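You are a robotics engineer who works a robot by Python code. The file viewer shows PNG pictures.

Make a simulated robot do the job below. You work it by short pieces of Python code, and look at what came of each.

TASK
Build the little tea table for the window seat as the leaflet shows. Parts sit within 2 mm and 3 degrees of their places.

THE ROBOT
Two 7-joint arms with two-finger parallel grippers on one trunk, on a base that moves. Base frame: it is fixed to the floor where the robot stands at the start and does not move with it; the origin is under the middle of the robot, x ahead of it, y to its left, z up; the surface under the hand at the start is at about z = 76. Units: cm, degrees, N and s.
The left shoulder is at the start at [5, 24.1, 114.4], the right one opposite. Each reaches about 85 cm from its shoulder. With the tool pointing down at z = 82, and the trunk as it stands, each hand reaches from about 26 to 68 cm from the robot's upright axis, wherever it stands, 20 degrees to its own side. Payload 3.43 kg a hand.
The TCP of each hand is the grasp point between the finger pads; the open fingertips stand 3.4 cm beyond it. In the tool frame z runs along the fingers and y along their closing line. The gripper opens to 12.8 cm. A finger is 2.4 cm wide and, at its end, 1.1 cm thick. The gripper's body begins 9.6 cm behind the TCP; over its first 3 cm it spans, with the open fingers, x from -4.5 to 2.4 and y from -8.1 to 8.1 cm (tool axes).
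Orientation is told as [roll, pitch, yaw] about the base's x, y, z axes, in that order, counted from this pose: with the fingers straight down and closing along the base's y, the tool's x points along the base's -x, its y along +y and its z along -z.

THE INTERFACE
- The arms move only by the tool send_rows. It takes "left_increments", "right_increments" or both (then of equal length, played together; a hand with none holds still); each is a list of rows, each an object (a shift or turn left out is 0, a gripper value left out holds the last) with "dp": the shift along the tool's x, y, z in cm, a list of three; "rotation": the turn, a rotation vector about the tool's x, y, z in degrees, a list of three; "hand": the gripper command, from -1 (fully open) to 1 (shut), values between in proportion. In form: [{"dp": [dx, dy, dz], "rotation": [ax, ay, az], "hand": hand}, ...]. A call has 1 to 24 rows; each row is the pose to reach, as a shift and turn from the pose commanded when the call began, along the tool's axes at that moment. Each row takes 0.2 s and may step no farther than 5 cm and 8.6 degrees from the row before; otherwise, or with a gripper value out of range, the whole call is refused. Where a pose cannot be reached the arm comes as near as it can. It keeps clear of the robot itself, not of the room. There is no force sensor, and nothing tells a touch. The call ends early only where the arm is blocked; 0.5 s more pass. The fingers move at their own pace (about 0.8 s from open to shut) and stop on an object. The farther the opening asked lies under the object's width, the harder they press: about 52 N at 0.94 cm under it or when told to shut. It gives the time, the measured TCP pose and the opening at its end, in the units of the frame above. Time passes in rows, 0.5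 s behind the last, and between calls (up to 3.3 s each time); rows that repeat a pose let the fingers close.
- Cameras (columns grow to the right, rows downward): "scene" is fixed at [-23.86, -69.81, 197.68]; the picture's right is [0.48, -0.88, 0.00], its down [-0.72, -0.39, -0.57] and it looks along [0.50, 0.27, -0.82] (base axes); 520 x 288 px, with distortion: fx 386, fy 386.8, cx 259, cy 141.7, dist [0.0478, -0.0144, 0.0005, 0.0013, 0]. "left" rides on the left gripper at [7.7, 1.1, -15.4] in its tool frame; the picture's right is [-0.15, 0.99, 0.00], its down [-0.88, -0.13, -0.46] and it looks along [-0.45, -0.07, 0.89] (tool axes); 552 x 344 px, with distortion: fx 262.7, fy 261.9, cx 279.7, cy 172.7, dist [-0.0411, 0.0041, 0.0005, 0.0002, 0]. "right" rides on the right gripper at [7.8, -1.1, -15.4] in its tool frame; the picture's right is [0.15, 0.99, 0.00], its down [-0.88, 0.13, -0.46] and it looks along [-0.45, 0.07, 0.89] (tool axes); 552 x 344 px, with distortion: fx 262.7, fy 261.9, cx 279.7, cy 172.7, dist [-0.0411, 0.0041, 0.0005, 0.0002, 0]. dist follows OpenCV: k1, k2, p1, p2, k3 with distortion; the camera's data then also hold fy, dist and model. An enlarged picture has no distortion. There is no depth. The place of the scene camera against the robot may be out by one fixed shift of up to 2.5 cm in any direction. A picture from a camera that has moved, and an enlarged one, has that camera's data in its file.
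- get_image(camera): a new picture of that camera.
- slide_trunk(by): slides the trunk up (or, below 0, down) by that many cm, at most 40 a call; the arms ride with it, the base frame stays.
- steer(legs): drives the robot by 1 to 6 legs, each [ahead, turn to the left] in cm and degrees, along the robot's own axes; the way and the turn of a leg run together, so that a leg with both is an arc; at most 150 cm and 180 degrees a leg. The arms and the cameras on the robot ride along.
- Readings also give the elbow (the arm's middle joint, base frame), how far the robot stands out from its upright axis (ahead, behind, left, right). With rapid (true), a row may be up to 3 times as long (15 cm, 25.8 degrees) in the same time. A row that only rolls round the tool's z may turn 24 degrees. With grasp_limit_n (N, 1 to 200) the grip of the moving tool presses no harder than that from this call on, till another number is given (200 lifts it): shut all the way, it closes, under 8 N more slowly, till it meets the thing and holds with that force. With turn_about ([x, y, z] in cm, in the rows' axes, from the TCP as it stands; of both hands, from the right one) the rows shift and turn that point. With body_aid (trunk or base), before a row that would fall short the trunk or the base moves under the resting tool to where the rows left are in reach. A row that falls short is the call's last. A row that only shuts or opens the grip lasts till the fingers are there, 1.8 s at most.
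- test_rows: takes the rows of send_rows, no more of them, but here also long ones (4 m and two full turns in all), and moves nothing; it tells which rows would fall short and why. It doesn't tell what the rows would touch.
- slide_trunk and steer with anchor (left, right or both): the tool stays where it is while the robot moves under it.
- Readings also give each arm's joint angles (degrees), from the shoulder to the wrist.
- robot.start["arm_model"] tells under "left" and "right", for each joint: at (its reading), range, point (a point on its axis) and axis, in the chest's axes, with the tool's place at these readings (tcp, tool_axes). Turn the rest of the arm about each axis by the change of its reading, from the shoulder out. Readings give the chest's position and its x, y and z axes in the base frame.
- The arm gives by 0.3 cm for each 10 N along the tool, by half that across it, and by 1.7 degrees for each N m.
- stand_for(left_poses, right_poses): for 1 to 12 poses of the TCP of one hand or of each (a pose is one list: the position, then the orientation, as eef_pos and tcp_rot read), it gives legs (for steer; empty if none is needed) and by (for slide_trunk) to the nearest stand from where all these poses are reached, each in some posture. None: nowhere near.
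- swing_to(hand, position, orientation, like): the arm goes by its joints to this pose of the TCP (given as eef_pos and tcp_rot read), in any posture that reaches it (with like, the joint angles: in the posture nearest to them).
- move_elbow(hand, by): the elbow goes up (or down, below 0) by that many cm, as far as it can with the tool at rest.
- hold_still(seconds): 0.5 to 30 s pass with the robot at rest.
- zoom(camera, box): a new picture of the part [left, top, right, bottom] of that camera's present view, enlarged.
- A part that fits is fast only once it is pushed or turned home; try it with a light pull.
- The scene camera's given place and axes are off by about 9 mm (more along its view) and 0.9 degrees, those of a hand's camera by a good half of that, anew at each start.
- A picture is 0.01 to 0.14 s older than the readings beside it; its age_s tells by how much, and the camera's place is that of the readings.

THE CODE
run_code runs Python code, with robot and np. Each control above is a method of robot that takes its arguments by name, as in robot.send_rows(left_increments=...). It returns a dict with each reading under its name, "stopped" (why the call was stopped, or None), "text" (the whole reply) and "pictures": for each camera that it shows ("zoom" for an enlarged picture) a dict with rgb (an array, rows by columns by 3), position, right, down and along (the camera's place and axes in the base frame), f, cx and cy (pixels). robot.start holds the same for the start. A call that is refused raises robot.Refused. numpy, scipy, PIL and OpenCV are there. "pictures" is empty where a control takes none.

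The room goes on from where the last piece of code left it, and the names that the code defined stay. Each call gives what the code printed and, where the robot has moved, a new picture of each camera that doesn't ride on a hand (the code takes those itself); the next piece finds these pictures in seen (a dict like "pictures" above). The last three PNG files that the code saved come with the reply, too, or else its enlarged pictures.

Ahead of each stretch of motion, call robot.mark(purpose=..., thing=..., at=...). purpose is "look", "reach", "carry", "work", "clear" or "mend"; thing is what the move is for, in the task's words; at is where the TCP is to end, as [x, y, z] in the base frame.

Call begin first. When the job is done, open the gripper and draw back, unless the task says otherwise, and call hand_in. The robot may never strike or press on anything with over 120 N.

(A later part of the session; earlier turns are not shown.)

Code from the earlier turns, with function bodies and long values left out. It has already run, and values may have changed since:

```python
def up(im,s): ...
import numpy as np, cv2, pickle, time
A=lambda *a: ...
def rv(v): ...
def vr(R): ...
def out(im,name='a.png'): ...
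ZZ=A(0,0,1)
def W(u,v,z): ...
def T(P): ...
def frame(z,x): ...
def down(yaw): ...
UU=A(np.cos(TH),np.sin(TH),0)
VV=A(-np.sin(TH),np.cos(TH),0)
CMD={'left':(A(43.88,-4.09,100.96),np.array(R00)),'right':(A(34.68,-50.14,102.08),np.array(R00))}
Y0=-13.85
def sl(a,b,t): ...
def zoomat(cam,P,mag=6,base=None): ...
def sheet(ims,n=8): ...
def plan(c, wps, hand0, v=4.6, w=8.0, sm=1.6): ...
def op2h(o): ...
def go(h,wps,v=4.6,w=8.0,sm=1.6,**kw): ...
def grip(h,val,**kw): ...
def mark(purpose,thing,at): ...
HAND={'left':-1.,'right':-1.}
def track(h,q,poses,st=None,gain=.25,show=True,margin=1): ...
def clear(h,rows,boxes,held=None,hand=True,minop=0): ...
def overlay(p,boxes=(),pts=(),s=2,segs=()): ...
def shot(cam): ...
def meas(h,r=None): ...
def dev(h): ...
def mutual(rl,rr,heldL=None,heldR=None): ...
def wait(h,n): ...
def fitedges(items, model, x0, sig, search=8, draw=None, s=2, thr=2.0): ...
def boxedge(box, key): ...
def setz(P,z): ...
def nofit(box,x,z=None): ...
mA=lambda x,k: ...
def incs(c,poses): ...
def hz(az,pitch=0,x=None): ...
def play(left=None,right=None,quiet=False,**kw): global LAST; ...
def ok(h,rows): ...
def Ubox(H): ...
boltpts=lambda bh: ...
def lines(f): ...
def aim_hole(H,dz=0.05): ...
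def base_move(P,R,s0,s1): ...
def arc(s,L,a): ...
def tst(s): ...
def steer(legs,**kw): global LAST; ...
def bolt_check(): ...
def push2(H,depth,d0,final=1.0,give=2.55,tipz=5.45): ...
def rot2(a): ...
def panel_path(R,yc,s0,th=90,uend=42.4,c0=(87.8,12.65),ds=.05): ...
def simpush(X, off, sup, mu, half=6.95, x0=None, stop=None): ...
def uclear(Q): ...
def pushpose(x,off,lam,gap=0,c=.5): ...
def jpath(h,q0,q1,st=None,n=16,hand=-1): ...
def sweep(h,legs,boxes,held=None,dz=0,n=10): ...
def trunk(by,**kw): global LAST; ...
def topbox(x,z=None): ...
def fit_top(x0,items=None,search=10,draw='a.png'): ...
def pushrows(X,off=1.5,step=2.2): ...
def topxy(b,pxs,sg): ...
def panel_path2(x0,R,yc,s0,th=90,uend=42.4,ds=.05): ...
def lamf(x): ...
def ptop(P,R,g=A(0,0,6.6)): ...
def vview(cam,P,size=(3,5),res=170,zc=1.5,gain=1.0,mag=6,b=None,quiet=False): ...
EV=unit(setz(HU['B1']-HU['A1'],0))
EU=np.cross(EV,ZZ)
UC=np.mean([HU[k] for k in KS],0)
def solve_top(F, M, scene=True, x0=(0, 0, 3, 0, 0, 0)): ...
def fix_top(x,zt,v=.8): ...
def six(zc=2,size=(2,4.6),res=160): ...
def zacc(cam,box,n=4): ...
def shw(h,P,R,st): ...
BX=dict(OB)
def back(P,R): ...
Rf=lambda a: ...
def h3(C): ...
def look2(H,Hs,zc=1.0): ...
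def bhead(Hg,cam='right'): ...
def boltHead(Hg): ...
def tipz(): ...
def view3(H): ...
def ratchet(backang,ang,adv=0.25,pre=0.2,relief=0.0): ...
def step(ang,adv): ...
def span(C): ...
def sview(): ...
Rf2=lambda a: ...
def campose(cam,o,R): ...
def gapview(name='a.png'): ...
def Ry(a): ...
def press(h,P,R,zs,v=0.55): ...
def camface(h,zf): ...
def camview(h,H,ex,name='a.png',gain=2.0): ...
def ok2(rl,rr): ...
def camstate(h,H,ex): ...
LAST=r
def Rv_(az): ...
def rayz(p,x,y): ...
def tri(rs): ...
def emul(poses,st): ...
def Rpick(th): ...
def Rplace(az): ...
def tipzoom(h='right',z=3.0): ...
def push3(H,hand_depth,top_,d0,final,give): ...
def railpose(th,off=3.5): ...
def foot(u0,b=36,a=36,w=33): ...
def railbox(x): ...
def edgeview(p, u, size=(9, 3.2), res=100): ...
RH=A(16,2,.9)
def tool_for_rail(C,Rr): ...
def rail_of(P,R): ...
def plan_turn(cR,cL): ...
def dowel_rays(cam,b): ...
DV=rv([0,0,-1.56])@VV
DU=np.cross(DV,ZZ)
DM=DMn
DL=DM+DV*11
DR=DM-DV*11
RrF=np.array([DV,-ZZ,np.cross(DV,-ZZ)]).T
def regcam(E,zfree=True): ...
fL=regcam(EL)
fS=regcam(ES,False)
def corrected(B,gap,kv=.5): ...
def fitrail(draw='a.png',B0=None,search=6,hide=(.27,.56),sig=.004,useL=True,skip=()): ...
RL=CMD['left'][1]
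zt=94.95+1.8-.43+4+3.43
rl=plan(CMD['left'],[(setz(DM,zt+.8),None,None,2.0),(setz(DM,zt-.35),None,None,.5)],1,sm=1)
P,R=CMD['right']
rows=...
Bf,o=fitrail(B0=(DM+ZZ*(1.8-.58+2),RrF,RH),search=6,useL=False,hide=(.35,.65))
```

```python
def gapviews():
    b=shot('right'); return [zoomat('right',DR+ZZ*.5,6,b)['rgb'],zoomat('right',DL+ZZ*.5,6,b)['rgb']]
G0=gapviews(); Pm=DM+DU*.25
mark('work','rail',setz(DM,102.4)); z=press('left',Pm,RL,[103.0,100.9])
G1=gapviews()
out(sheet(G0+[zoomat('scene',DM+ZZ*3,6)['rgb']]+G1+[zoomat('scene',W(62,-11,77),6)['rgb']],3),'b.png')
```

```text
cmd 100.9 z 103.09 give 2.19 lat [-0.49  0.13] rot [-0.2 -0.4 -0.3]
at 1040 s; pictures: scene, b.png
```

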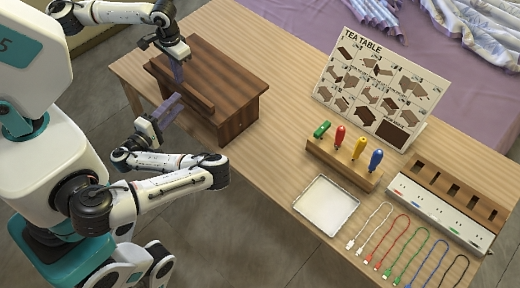

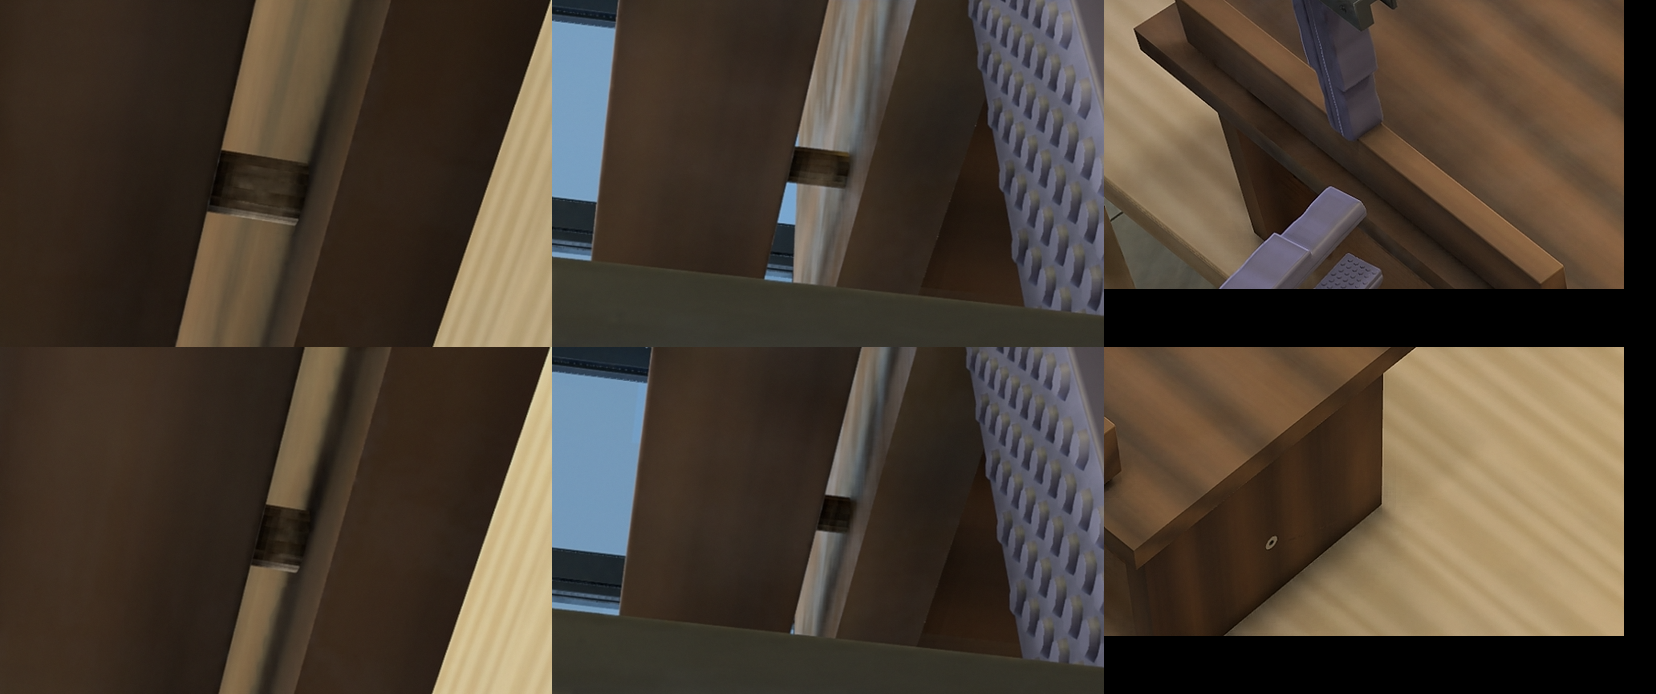

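```python
P,R=CMD['left']; PL_=DL+DU*.1
rows=plan((P,R),[(setz(DM+DU*.1,103.9),None,None,1.5),(setz(PL_,104.0),None,None,3.0),(setz(PL_,103.2),None,None,.8)],1,sm=.8)
assert ok('left',rows+[(setz(PL_,100.3),R,1)]); mark('work','rail',setz(DL,102.4)); play(left=rows); dev('left')
z=press('left',PL_,RL,[102.6,100.6])
G2=gapviews(); out(sheet(G1+G2,2),'b.png')
```

```text
left T [ 43.14  17.09 103.13] err(uvz) [ 0.06  0.13 -0.07] rot [ 0.   0.1 -0.3] open 0.0 q [102, 30, -89, 80, -81, 98, -130]
left dev [ 0.08  0.23 -0.12] [ 0.09  0.14 -0.32]
cmd 100.6 z 102.91 give 2.31 lat [0.03 0.23] rot [-0.4 -0.6 -0.3]
at 1043 s; pictures: scene, b.png
```

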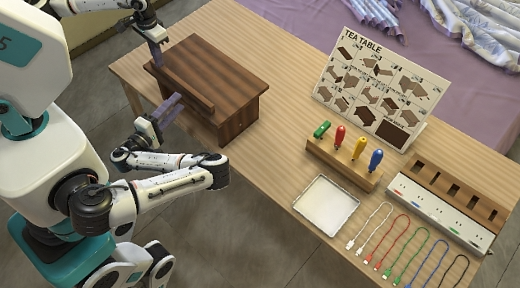

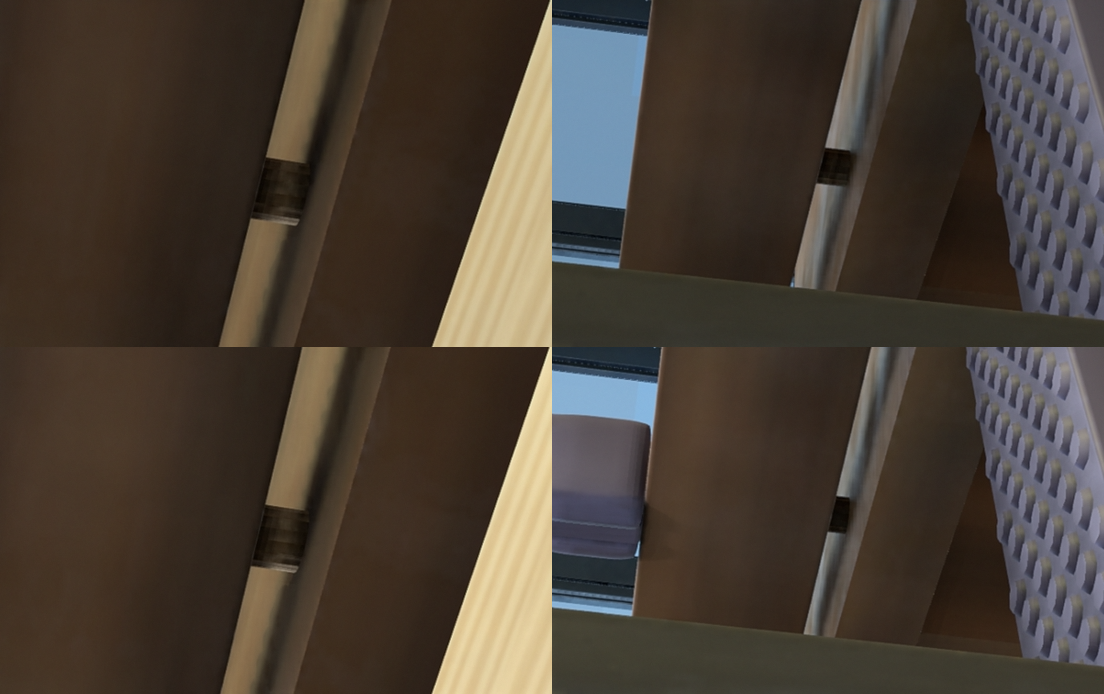

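```python
def press_at(Pn,zc,gmax=2.7,zhome=102.42):
    P,R=CMD['left']; zu=max(meas('left')[0][2],zc)+.7
    rows=plan((P,R),[(setz(P,zu),None,None,1.6),(setz(Pn,zu+.1),None,None,4.0),(setz(Pn,zc+.1),None,None,.8),(setz(Pn,zc-gmax),None,None,.6)],1,sm=.8)
    assert ok('left',rows); mark('work','rail',setz(Pn,102.4)); play(left=rows,quiet=True)
    for k in range(2):
        Pm,Rm=meas('left'); g=Pm[2]-CMD['left'][0][2]; print('z',round(Pm[2],2),'give',round(g,2),'lat',np.round(T(Pm-Pn)[:2],2),'chest',np.round(LAST['chest position'][2],2))
        if g>gmax-.2 or Pm[2]<zhome+.05 or k: break
        go('left',[(setz(Pn,Pm[2]-gmax),None,None,.5)],sm=1,quiet=True)
    return Pm[2]
zR=press_at(DR+DV*.6+DU*.15,103.07)
G3=gapviews(); out(sheet(G2+G3,2),'b.png'); print([int(a) for a in LAST['left_joint angles']])
```

```text
z 102.66 give 2.29 lat [-0.15  0.24] chest 116.28
z 102.59 give 2.63 lat [-0.22  0.2 ] chest 116.26
[101, -5, -88, 53, -81, 96, -121]
at 1047 s; pictures: scene, b.png
```

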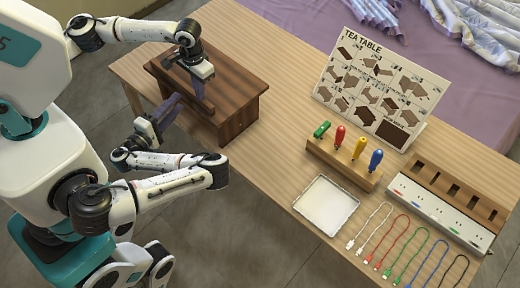

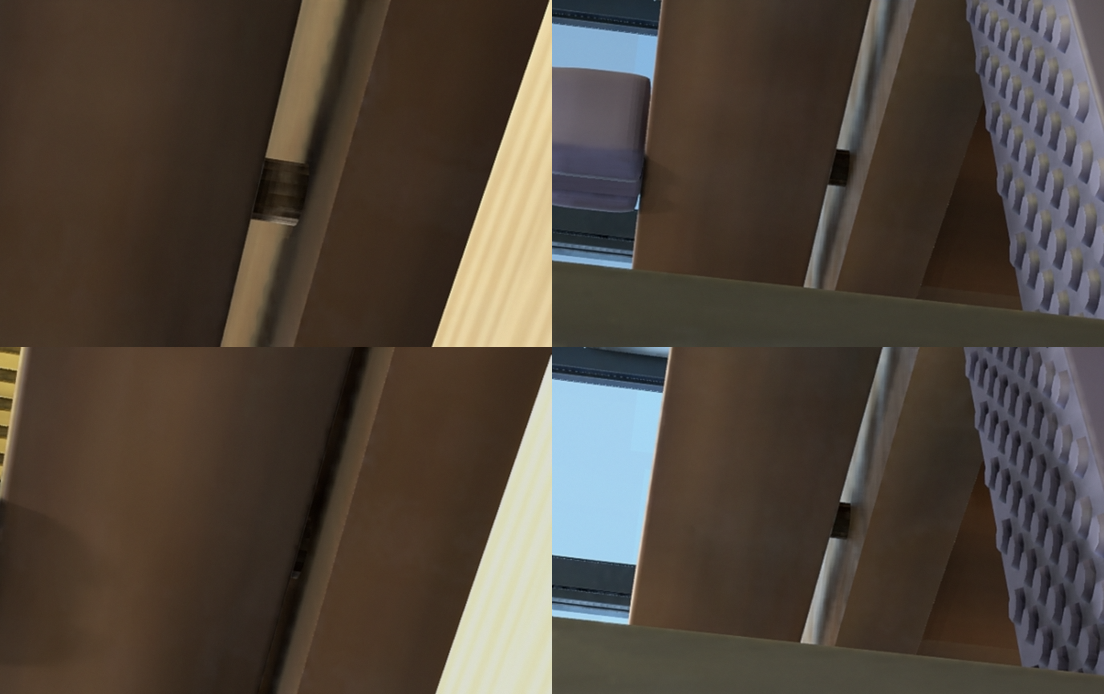

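```python
zL=press_at(DL-DV*.5+DU*.05,102.88)
G4=gapviews(); out(sheet(G3+G4,2),'b.png')
```

```text
z 102.45 give 2.27 lat [-0.05  0.19] chest 115.95
at 1050 s; pictures: scene, b.png
```

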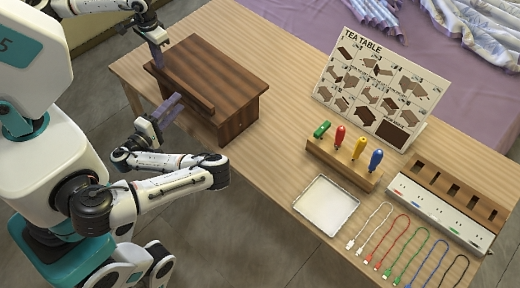

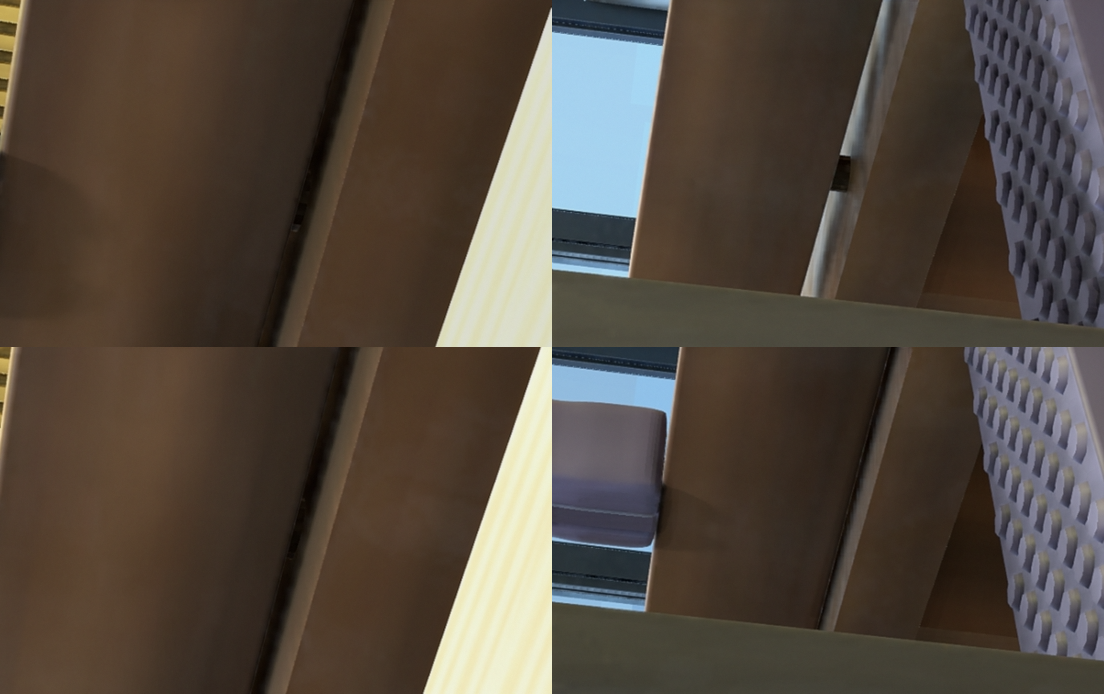

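```python
P,R=CMD['left']; go('left',[(setz(P,99.78),None,None,.5)],sm=1,quiet=True); print('L z',meas('left')[0][2].round(2))
G4=gapviews()
zR=press_at(DR+DV*.5+DU*.1,102.55)
G5=gapviews()
br=lambda im:np.clip((im/255.)**.7*400,0,255).astype(np.uint8)
out(sheet([br(g) for g in G4+G5],2),'b.png')
```

```text
L z 102.44
z 102.45 give 2.6 lat [0.04 0.2 ] chest 116.09
at 1054 s; pictures: scene, b.png
```

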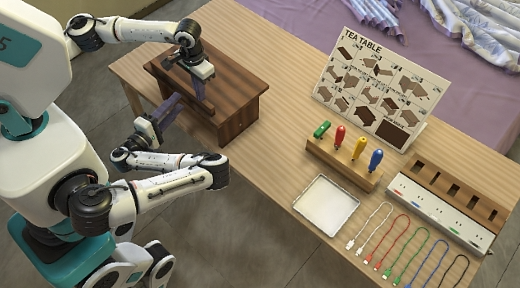

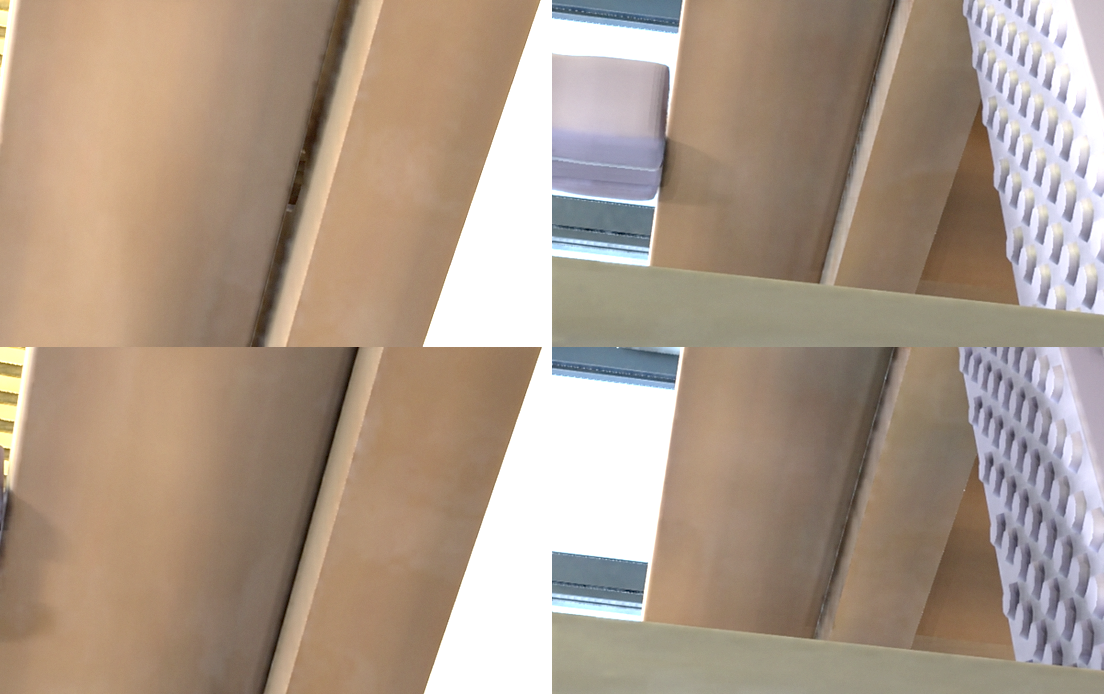

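```python
BX['rail']=(DM+ZZ*2,RrF,RH); BX.pop('dL'); BX.pop('dR')
P,R=CMD['left']; RP=frame(-ZZ,-DV); o=op2h(3.4); Pg_=DM+DU*.05+DV*.0
rows=plan((P,R),[(setz(P,103.8),None,1,1.6),(setz(DM-DV*3,104.6),sl(R,RP,.7),o),(setz(Pg_,104.2),RP,o)],1,sm=1)
cl=clear('left',rows[3:],BX); print(len(rows),cl,mutual(rows+[(setz(Pg_,100.3),RP,o)],[(*CMD['right'],HAND['right'])])); assert ok('left',rows+[(setz(Pg_,100.3),RP,o)])
mark('reach','rail',setz(Pg_,100.3)); play(left=rows); d=dev('left')
p=shot('left'); out(overlay(zoomat('left',DM+ZZ*4,2.5),boxes=[BX['rail']],s=2),'a.png')
```

```text
15 {'rail': (1.55, 0), 'top': (5.55, 0)} (np.float64(2.2), 9)
left T [ 42.65   5.93 104.09] err(uvz) [-0.08 -0.04 -0.11] rot [-0.4 -0.1 -0.2] open 3.4 q [106, 13, -93, 71, -76, 95, -34]
left dev [-0.01 -0.02 -0.13] [-0.31 -0.03 -0.22]
at 1057 s; pictures: scene, a.png
```

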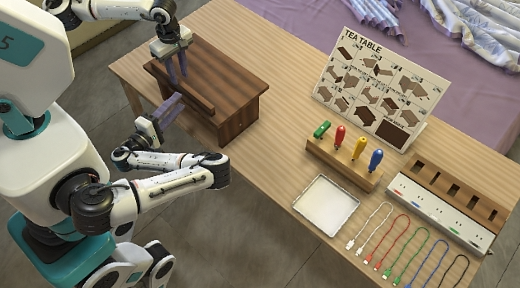

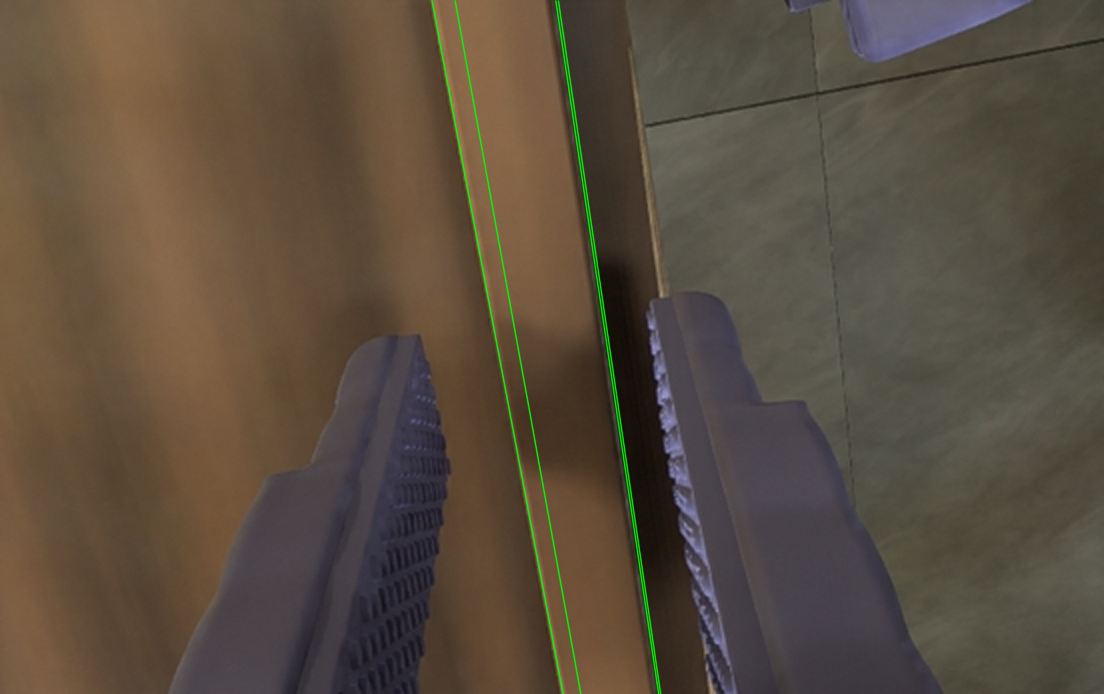

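```python
Pk=setz(Pg_+DU*.05,100.4)
go('left',[(Pk,None,None,1.6)],sm=1,quiet=True); grip('left',1); d0=dev('left'); G6=gapviews(); s6=zoomat('scene',W(46,-11,77),6)['rgb']
mark('work','rail',Pk+ZZ*.5); go('left',[(Pk+ZZ*.5,None,None,.25)],sm=1,quiet=True); d1=dev('left'); print('hand rose',round(.5+d1[2]-d0[2],2),'pull give',round(d0[2]-d1[2],2))
G7=gapviews(); s7=zoomat('scene',W(46,-11,77),6)['rgb']
out(sheet([br(g) for g in G6]+[s6]+[br(g) for g in G7]+[s7],3),'b.png')
```

```text
left T [ 42.65   6.08 100.48] err(uvz) [-0.13  0.11  0.08] rot [-0.3  0.1  0.1] open 1.73 q [102, 14, -95, 73, -78, 92, -32]
left dev [-0.1   0.13  0.02] [-0.22  0.09  0.11]
left dev [-0.09  0.14 -0.48] [-0.22  0.1   0.11]
hand rose 0.0 pull give 0.5
at 1060 s; pictures: scene, b.png
```

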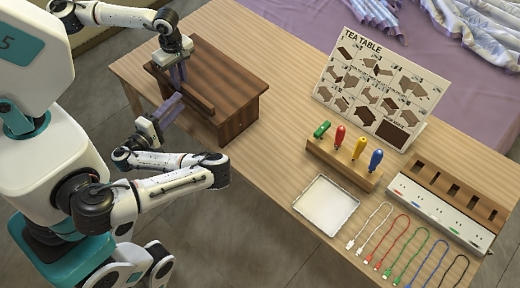

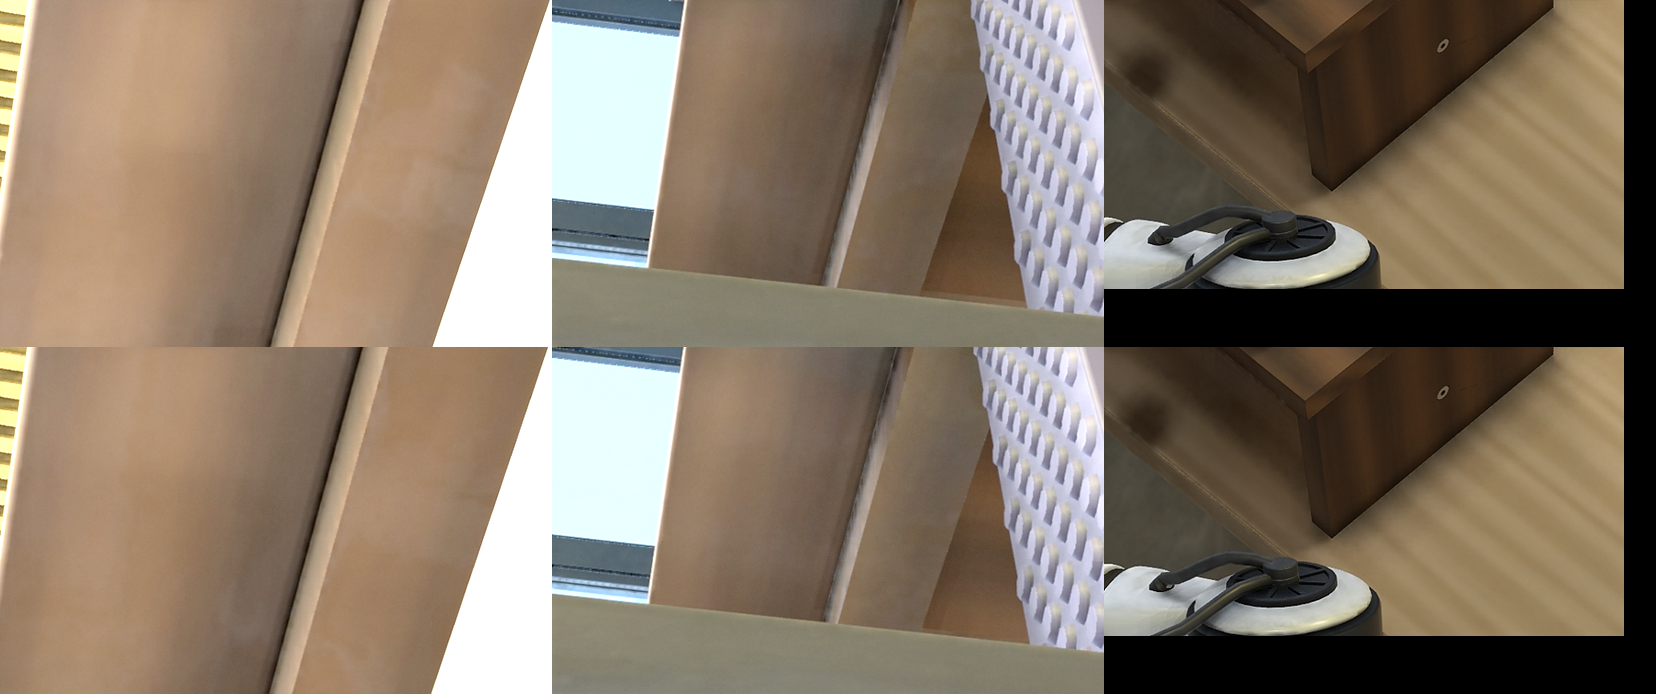

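```python
b=shot('right')
Aj=UC-EV*15.66-EU*10
V=[zoomat('right',setz(Aj,93.15),5,b)['rgb'],zoomat('right',setz(UC-EV*15.66-EU*7,81.4),5,b)['rgb'],b['rgb']]
out(sheet([br(v) for v in V],3),'a.png')
P,R=CMD['left']; o=op2h(5)
rl=[(Pk+ZZ*.1,R,1),(Pk,R,o),(Pk,R,o),(Pk,R,o)]+plan((Pk,R),[(Pk+ZZ*5,None,None,2.2),(W(35,26,110),hz(-60,62,UU*.5-VV*.87),-1)],o)
Pr,Rr=CMD['right']
rr=[(Pr,Rr,HAND['right'])]*3+plan((Pr,Rr),[(W(33,-8,100),sl(Rr,hz(0,50,-VV),.35),None),(W(32,-24,101),hz(0,50,-VV),-1)],HAND['right'])
print(len(rl),len(rr),clear('left',rl[6:],BX),clear('right',rr,BX),mutual(rl,rr),ok2(rl,rr))
track('right',LAST['right_joint angles'],rr[::3]+rr[-1:]);track('left',LAST['left_joint angles'],rl[::3]+rl[-1:]);
```

```text
right hand would fall short: row 6, 7, 8, 9, 10, 11, 12, 13 (row 6: joint 4 at its end (1 is at the shoulder); short by 1.3 cm and 3.0 degrees; the last pose is in reach with the trunk moved by -5.0 cm; with body_aid the robot looks for a place from which the rows are in reach)
13 11 {'rail': (3.31, 0), 'top': (6.69, 0)} {'A': (7.6, 5), 'rail': (3.48, 2), 'top': (2.36, 0)} (np.float64(3.2), 1) False
[35  0 99] [  69   18 -115  128  -33 -107   11] elb [ 33 -32 -11] 
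[34 -1 99] [  68   21 -112  132  -31 -106    8] elb [ 32 -34 -12] 
[ 33 -12 100] [  72   45  -93  143    5 -101    3] elb [ 27 -45  -7] ERR 7.3
[ 32 -23 101] [ 83  72 -77 143  53 -85 -14] elb [ 17 -53  -1] ERR 4.6
[ 32 -24 101] [ 84  74 -76 143  58 -84 -17] elb [ 16 -53  -1] ERR 3.1
[ 43   6 100] [103  14 -95  73 -78  92 -32] elb [35 30  7] 
[ 43   6 100] [103  14 -96  73 -77  91 -32] elb [35 30  7] 
[ 42   7 105] [107  15 -94  73 -74  95 -32] elb [34 30  9] 
[ 38  17 108] [110  46 -90 100 -71  86 -18] elb [27 45  8] 
[ 35  26 110] [110  70 -86 111 -67  82 -15] elb [17 53  4] 
[ 35  26 110] [110  70 -86 111 -67  82 -15] elb [17 53  4]
at 1060 s; pictures: scene, a.png
```

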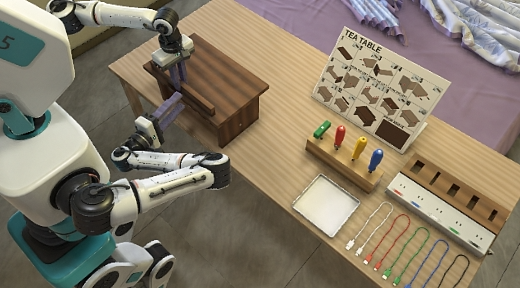

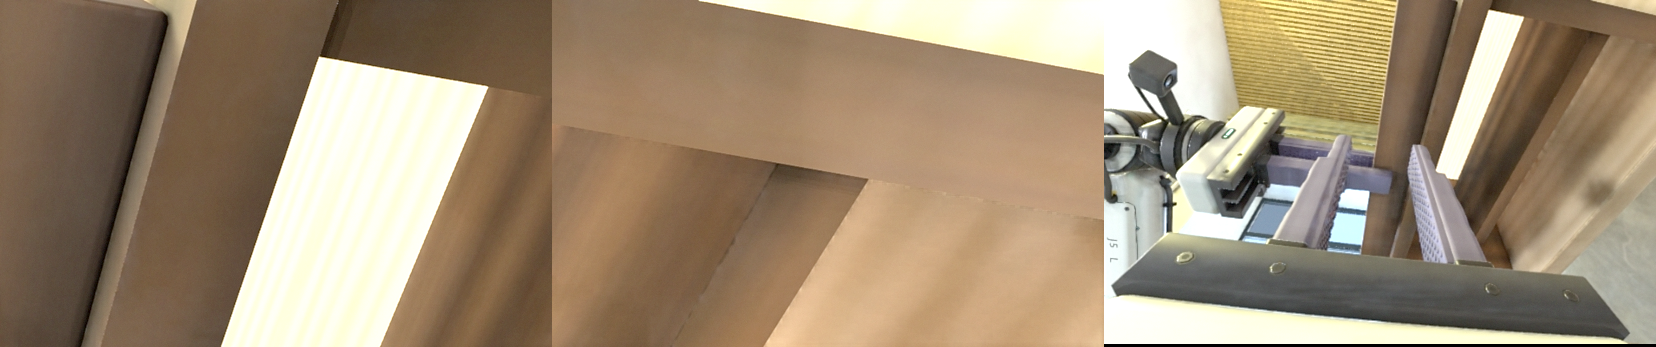

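```python
for name,wps in {'a':[(W(30,-4,90),hz(5,42,-VV),-1)],'b':[(W(32,-6,96),hz(8,35,-VV),None),(W(32,-18,95),hz(5,65,-VV),-1)],'c':[(W(34,-8,99),sl(Rr,down(Y0+30),.4),None),(W(33,-20,99),down(Y0+30),-1)],'d':[(W(31,-3,94),sl(Rr,down(Y0+60),.4),None),(W(30,-12,92),sl(Rr,down(Y0+60),.8),-1)]}.items():
    rr=[(Pr,Rr,HAND['right'])]*3+plan((Pr,Rr),wps,HAND['right'])
    print(name,len(rr),clear('right',rr,BX),mutual(rl,rr),ok2(rl,rr)); track('right',LAST['right_joint angles'],rr[3::3]+rr[-1:]);
```

```text
a 10 {'A': (6.96, 9), 'rail': (3.48, 2), 'top': (2.36, 0)} (np.float64(3.2), 1) True
[34  0 98] [  69   19 -114  130  -30 -107   11] elb [ 33 -32 -12] 
[32 -2 93] [  62   23 -101  136   -9 -108    6] elb [ 31 -34 -14] 
[30 -4 90] [  58   25  -90  137   11 -107    4] elb [ 30 -35 -15] 
[30 -4 90] [  59   25  -90  137   11 -107    4] elb [ 30 -35 -15] 
b 13 {'A': (4.77, 10), 'pinsA': (6.58, 11), 'rail': (2.08, 10), 'top': (1.11, 11)} (np.float64(3.2), 1) True
[34  0 98] [  69   19 -114  130  -30 -107   10] elb [ 33 -33 -11] 
[33 -4 97] [  67   28  -97  141   -3 -105    5] elb [ 31 -37 -11] 
[ 32 -11  96] [ 70  43 -79 143  36 -97  -1] elb [ 28 -44  -8] ERR 0.4
[ 32 -18  95] [ 74  56 -73 136  63 -91 -15] elb [ 23 -49  -5] 
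[ 32 -18  95] [ 75  56 -73 136  63 -91 -14] elb [ 23 -49  -4] 
right hand would fall short: row 11, 12, 13, 14, 15, 16, 17, 18, 19 (row 11: the arm would meet the robot's body; short by 0.7 cm and 4.0 degrees; another posture of the arm reaches the last pose; with body_aid the robot looks for a place from which the rows are in reach)
c 19 {'A': (7.28, 11), 'rail': (2.55, 10), 'top': (2.36, 0)} (np.float64(3.2), 1) False
[34  0 99] [  69   19 -113  130  -31 -108   11] elb [ 33 -32 -12] 
[34 -4 99] [  62   22  -93  136  -13 -114    8] elb [ 31 -34 -14] ERR 0.3
[34 -9 99] [  64   24  -76  138   17 -114   18] elb [ 31 -35 -12] ERR 5.3
[ 34 -13  99] [  78   34  -73  132   54 -113   35] elb [ 31 -40  -5] 
[ 33 -17  99] [  80   42  -67  121   77 -109   34] elb [ 29 -44  -3] 
[ 33 -20  99] [  81   47  -67  111   90 -107   32] elb [ 27 -46  -3] 
[ 33 -20  99] [  83   48  -69  111   91 -106   32] elb [ 27 -46  -2] 
d 15 {'A': (4.49, 12), 'pinsA': (7.43, 12), 'rail': (3.43, 12), 'top': (1.92, 12)} (np.float64(3.2), 1) True
[34  0 98] [  69   18 -114  129  -31 -108   11] elb [ 33 -32 -12] 
[32 -2 96] [  60   19  -97  135  -12 -113    7] elb [ 31 -32 -15] 
[31 -5 94] [  57   21  -81  137   14 -114   10] elb [ 30 -33 -16] ERR 2.1
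[ 30 -10  92] [  60   31  -68  134   46 -113   14] elb [ 29 -39 -13] 
[ 30 -12  92] [  62   35  -65  130   57 -110   14] elb [ 29 -41 -12]
at 1060 s; pictures: scene
```

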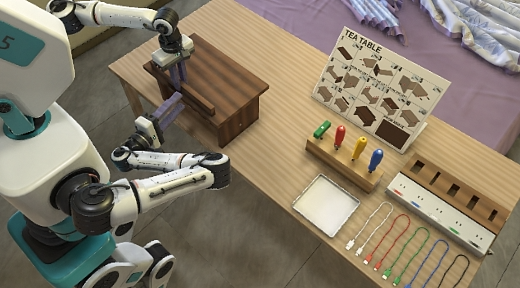

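```python
rr=[(Pr,Rr,HAND['right'])]*3+plan((Pr,Rr),[(W(30,-4,90),hz(5,42,-VV),op2h(7)),(W(26,-6,86),hz(4,56,-VV),-1)],HAND['right'])
rl=[(Pk+ZZ*.1,R,1),(Pk,R,o),(Pk,R,o),(Pk,R,o)]+plan((Pk,R),[(Pk+ZZ*5,None,None,2.2),(W(33,30,112),hz(-60,66,UU*.5-VV*.87),-1)],o)
print(clear('right',rr,BX),clear('right',rr[-1:],BX),clear('left',rl[6:],BX),clear('left',rl[-1:],BX),mutual(rl,rr)); assert ok2(rl,rr)
mark('clear','rail',rl[-1][0]); play(left=rl,right=rr)
s=shot('scene'); out(up(s['rgb'],3),'a.png')
z=zoomat('scene',setz(UC,88),2.6); out(up(z['rgb'],3),'b.png')
out(np.hstack([up(shot('left')['rgb'],1.7),up(shot('right')['rgb'],1.7)]),'c.png')
```

```text
{'A': (7.56, 9), 'rail': (3.48, 2), 'top': (2.36, 0)} {} {'rail': (3.13, 0), 'top': (6.52, 0)} {} (np.float64(3.2), 1)
left T [ 33.01  30.21 111.93] err(uvz) [ 0.01  0.21 -0.07] rot [-0.5 -0.2  0.1] open 12.77 q [113, 73, -83, 108, -65, 92, -19]
right T [26.02 -6.11 86.11] err(uvz) [ 0.02 -0.11  0.11] rot [-0.2 -0.   0. ] open 12.77 q [54, 28, -87, 138, 23, -107, 4]
at 1064 s; pictures: scene, a.png, b.png, c.png
```

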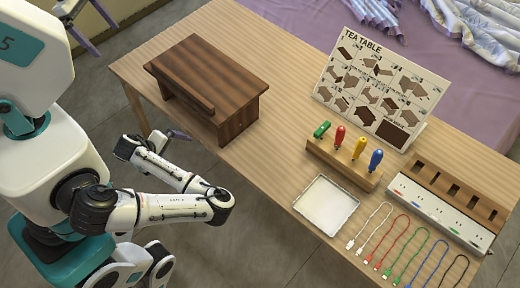

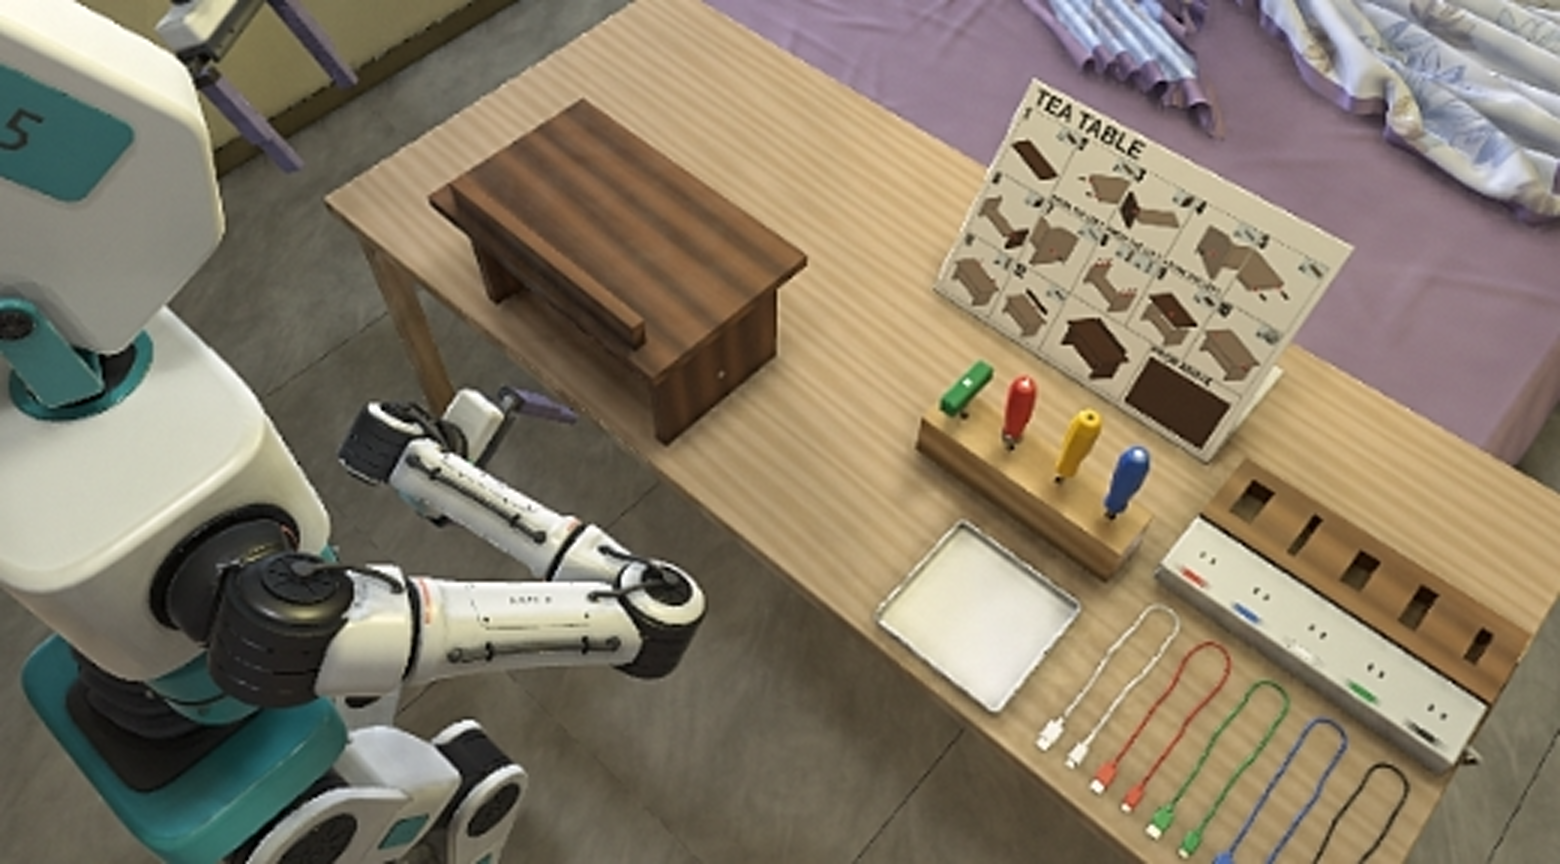

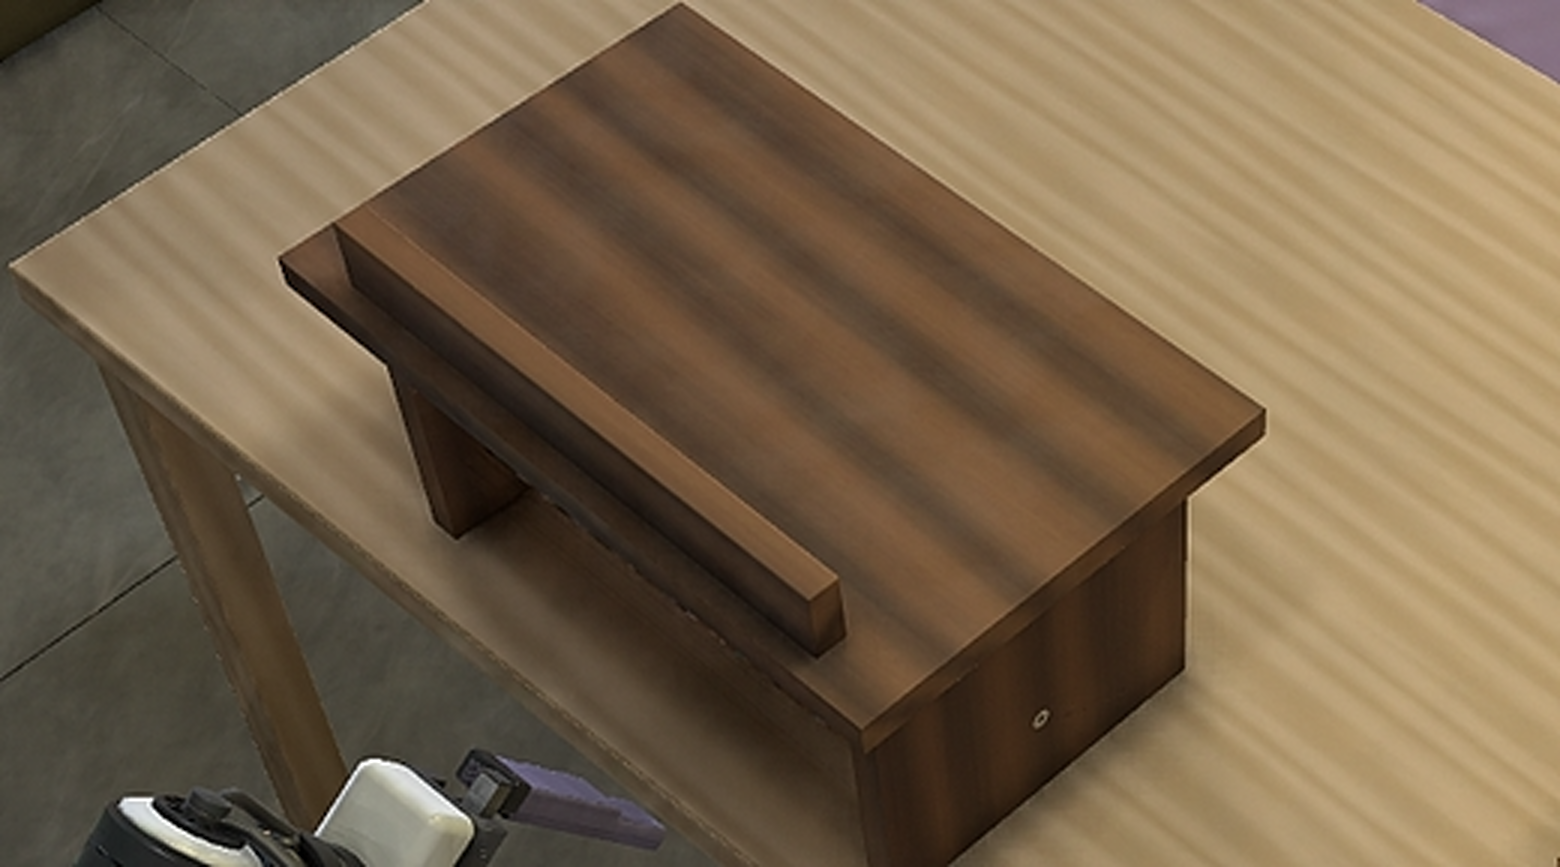

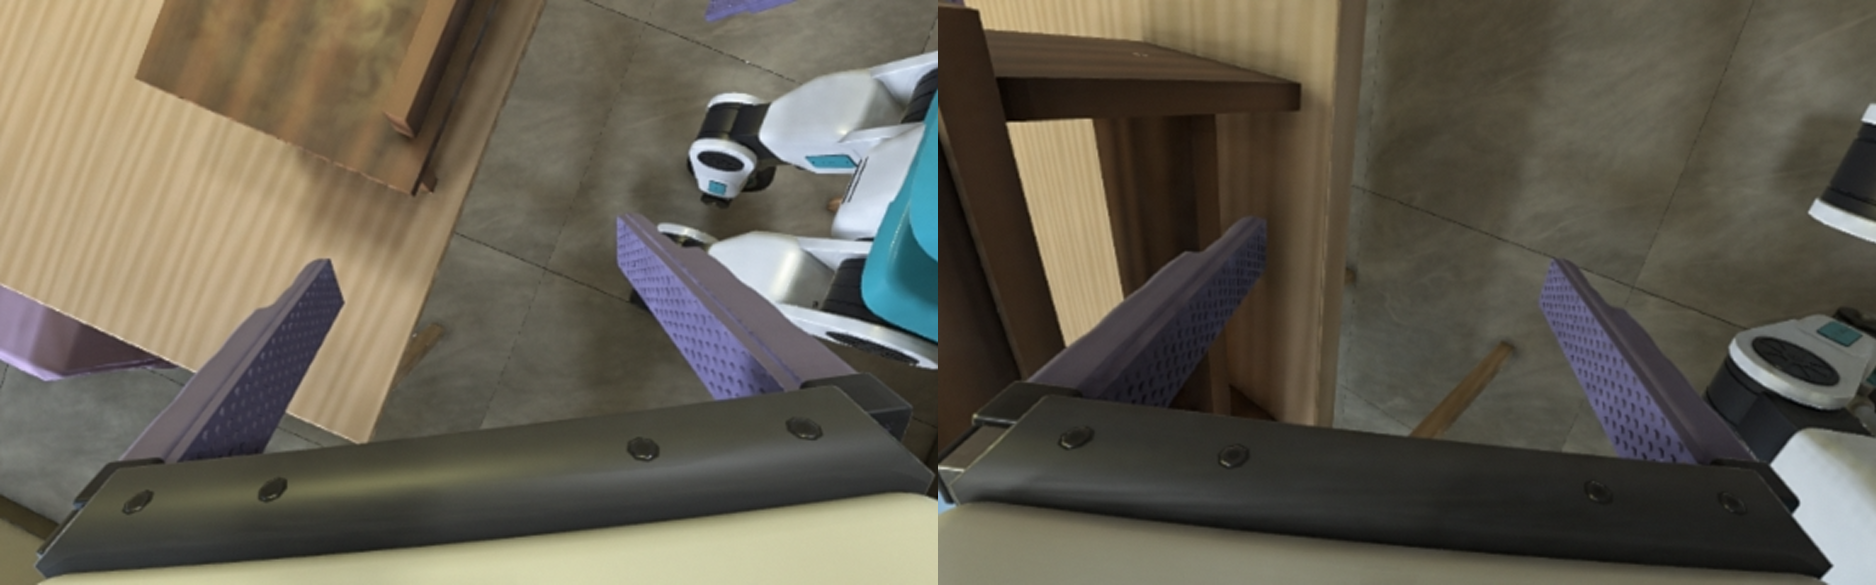

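```python
ps=shot('scene'); TB=(setz(UC,94.05),np.array([DU,DV,ZZ]).T,A(12.45,19.95,.85))
zs=[fS(zoomat('scene',P,5,ps)) for P in (DL+ZZ*1,DR+ZZ*1,setz(UC+DU*9+DV*14,95),setz(UC+DU*9-DV*14,95))]
def mdl(x,k):
    Q=rv([0,0,x[2]]); t=(TB[0]+DU*x[0]+DV*x[1],Q@TB[1],TB[2])
    if k[0]=='t': return boxedge(t,k[1:])
    c=t[0]+t[1]@A(-10.5+x[3],x[4],.9+2+x[5]); return boxedge((c,rv(DU*x[6]+ZZ*x[7])@Q@RrF,A(15.95,1.953,.853)),k[1:])
it=[(zs[0],['ty-+','rx-+','rx--','rx++','ry++']),(zs[1],['ty-+','tx-+','rx-+','rx--','rx++','ry-+','ry--','rz--','rz-+']),(zs[2],['ty++','tx++']),(zs[3],['ty++','tx-+'])]
x=fitedges(it,mdl,np.zeros(8),[1,1,1,.3,.3,.05,2,2],search=6,draw='b.png',s=1.7)
print('rail vs top: du,dv,dz',x[3:6].round(2),'tilt',x[6:].round(2))
st=robot.start['pictures']['scene']['rgb']; out(np.vstack([up(st,2.4),up(ps['rgb'],2.4)]),'a.png')
```

```text
fit [-0.045 -0.045  0.038  0.127  0.014  0.021  0.179 -0.001] +- [0.01  0.009 0.047 0.032 0.052 0.061 0.111 0.064] med 0.14 n []
rail vs top: du,dv,dz [0.13 0.01 0.02] tilt [ 0.18 -0.  ]
at 1064 s; pictures: b.png, a.png
```

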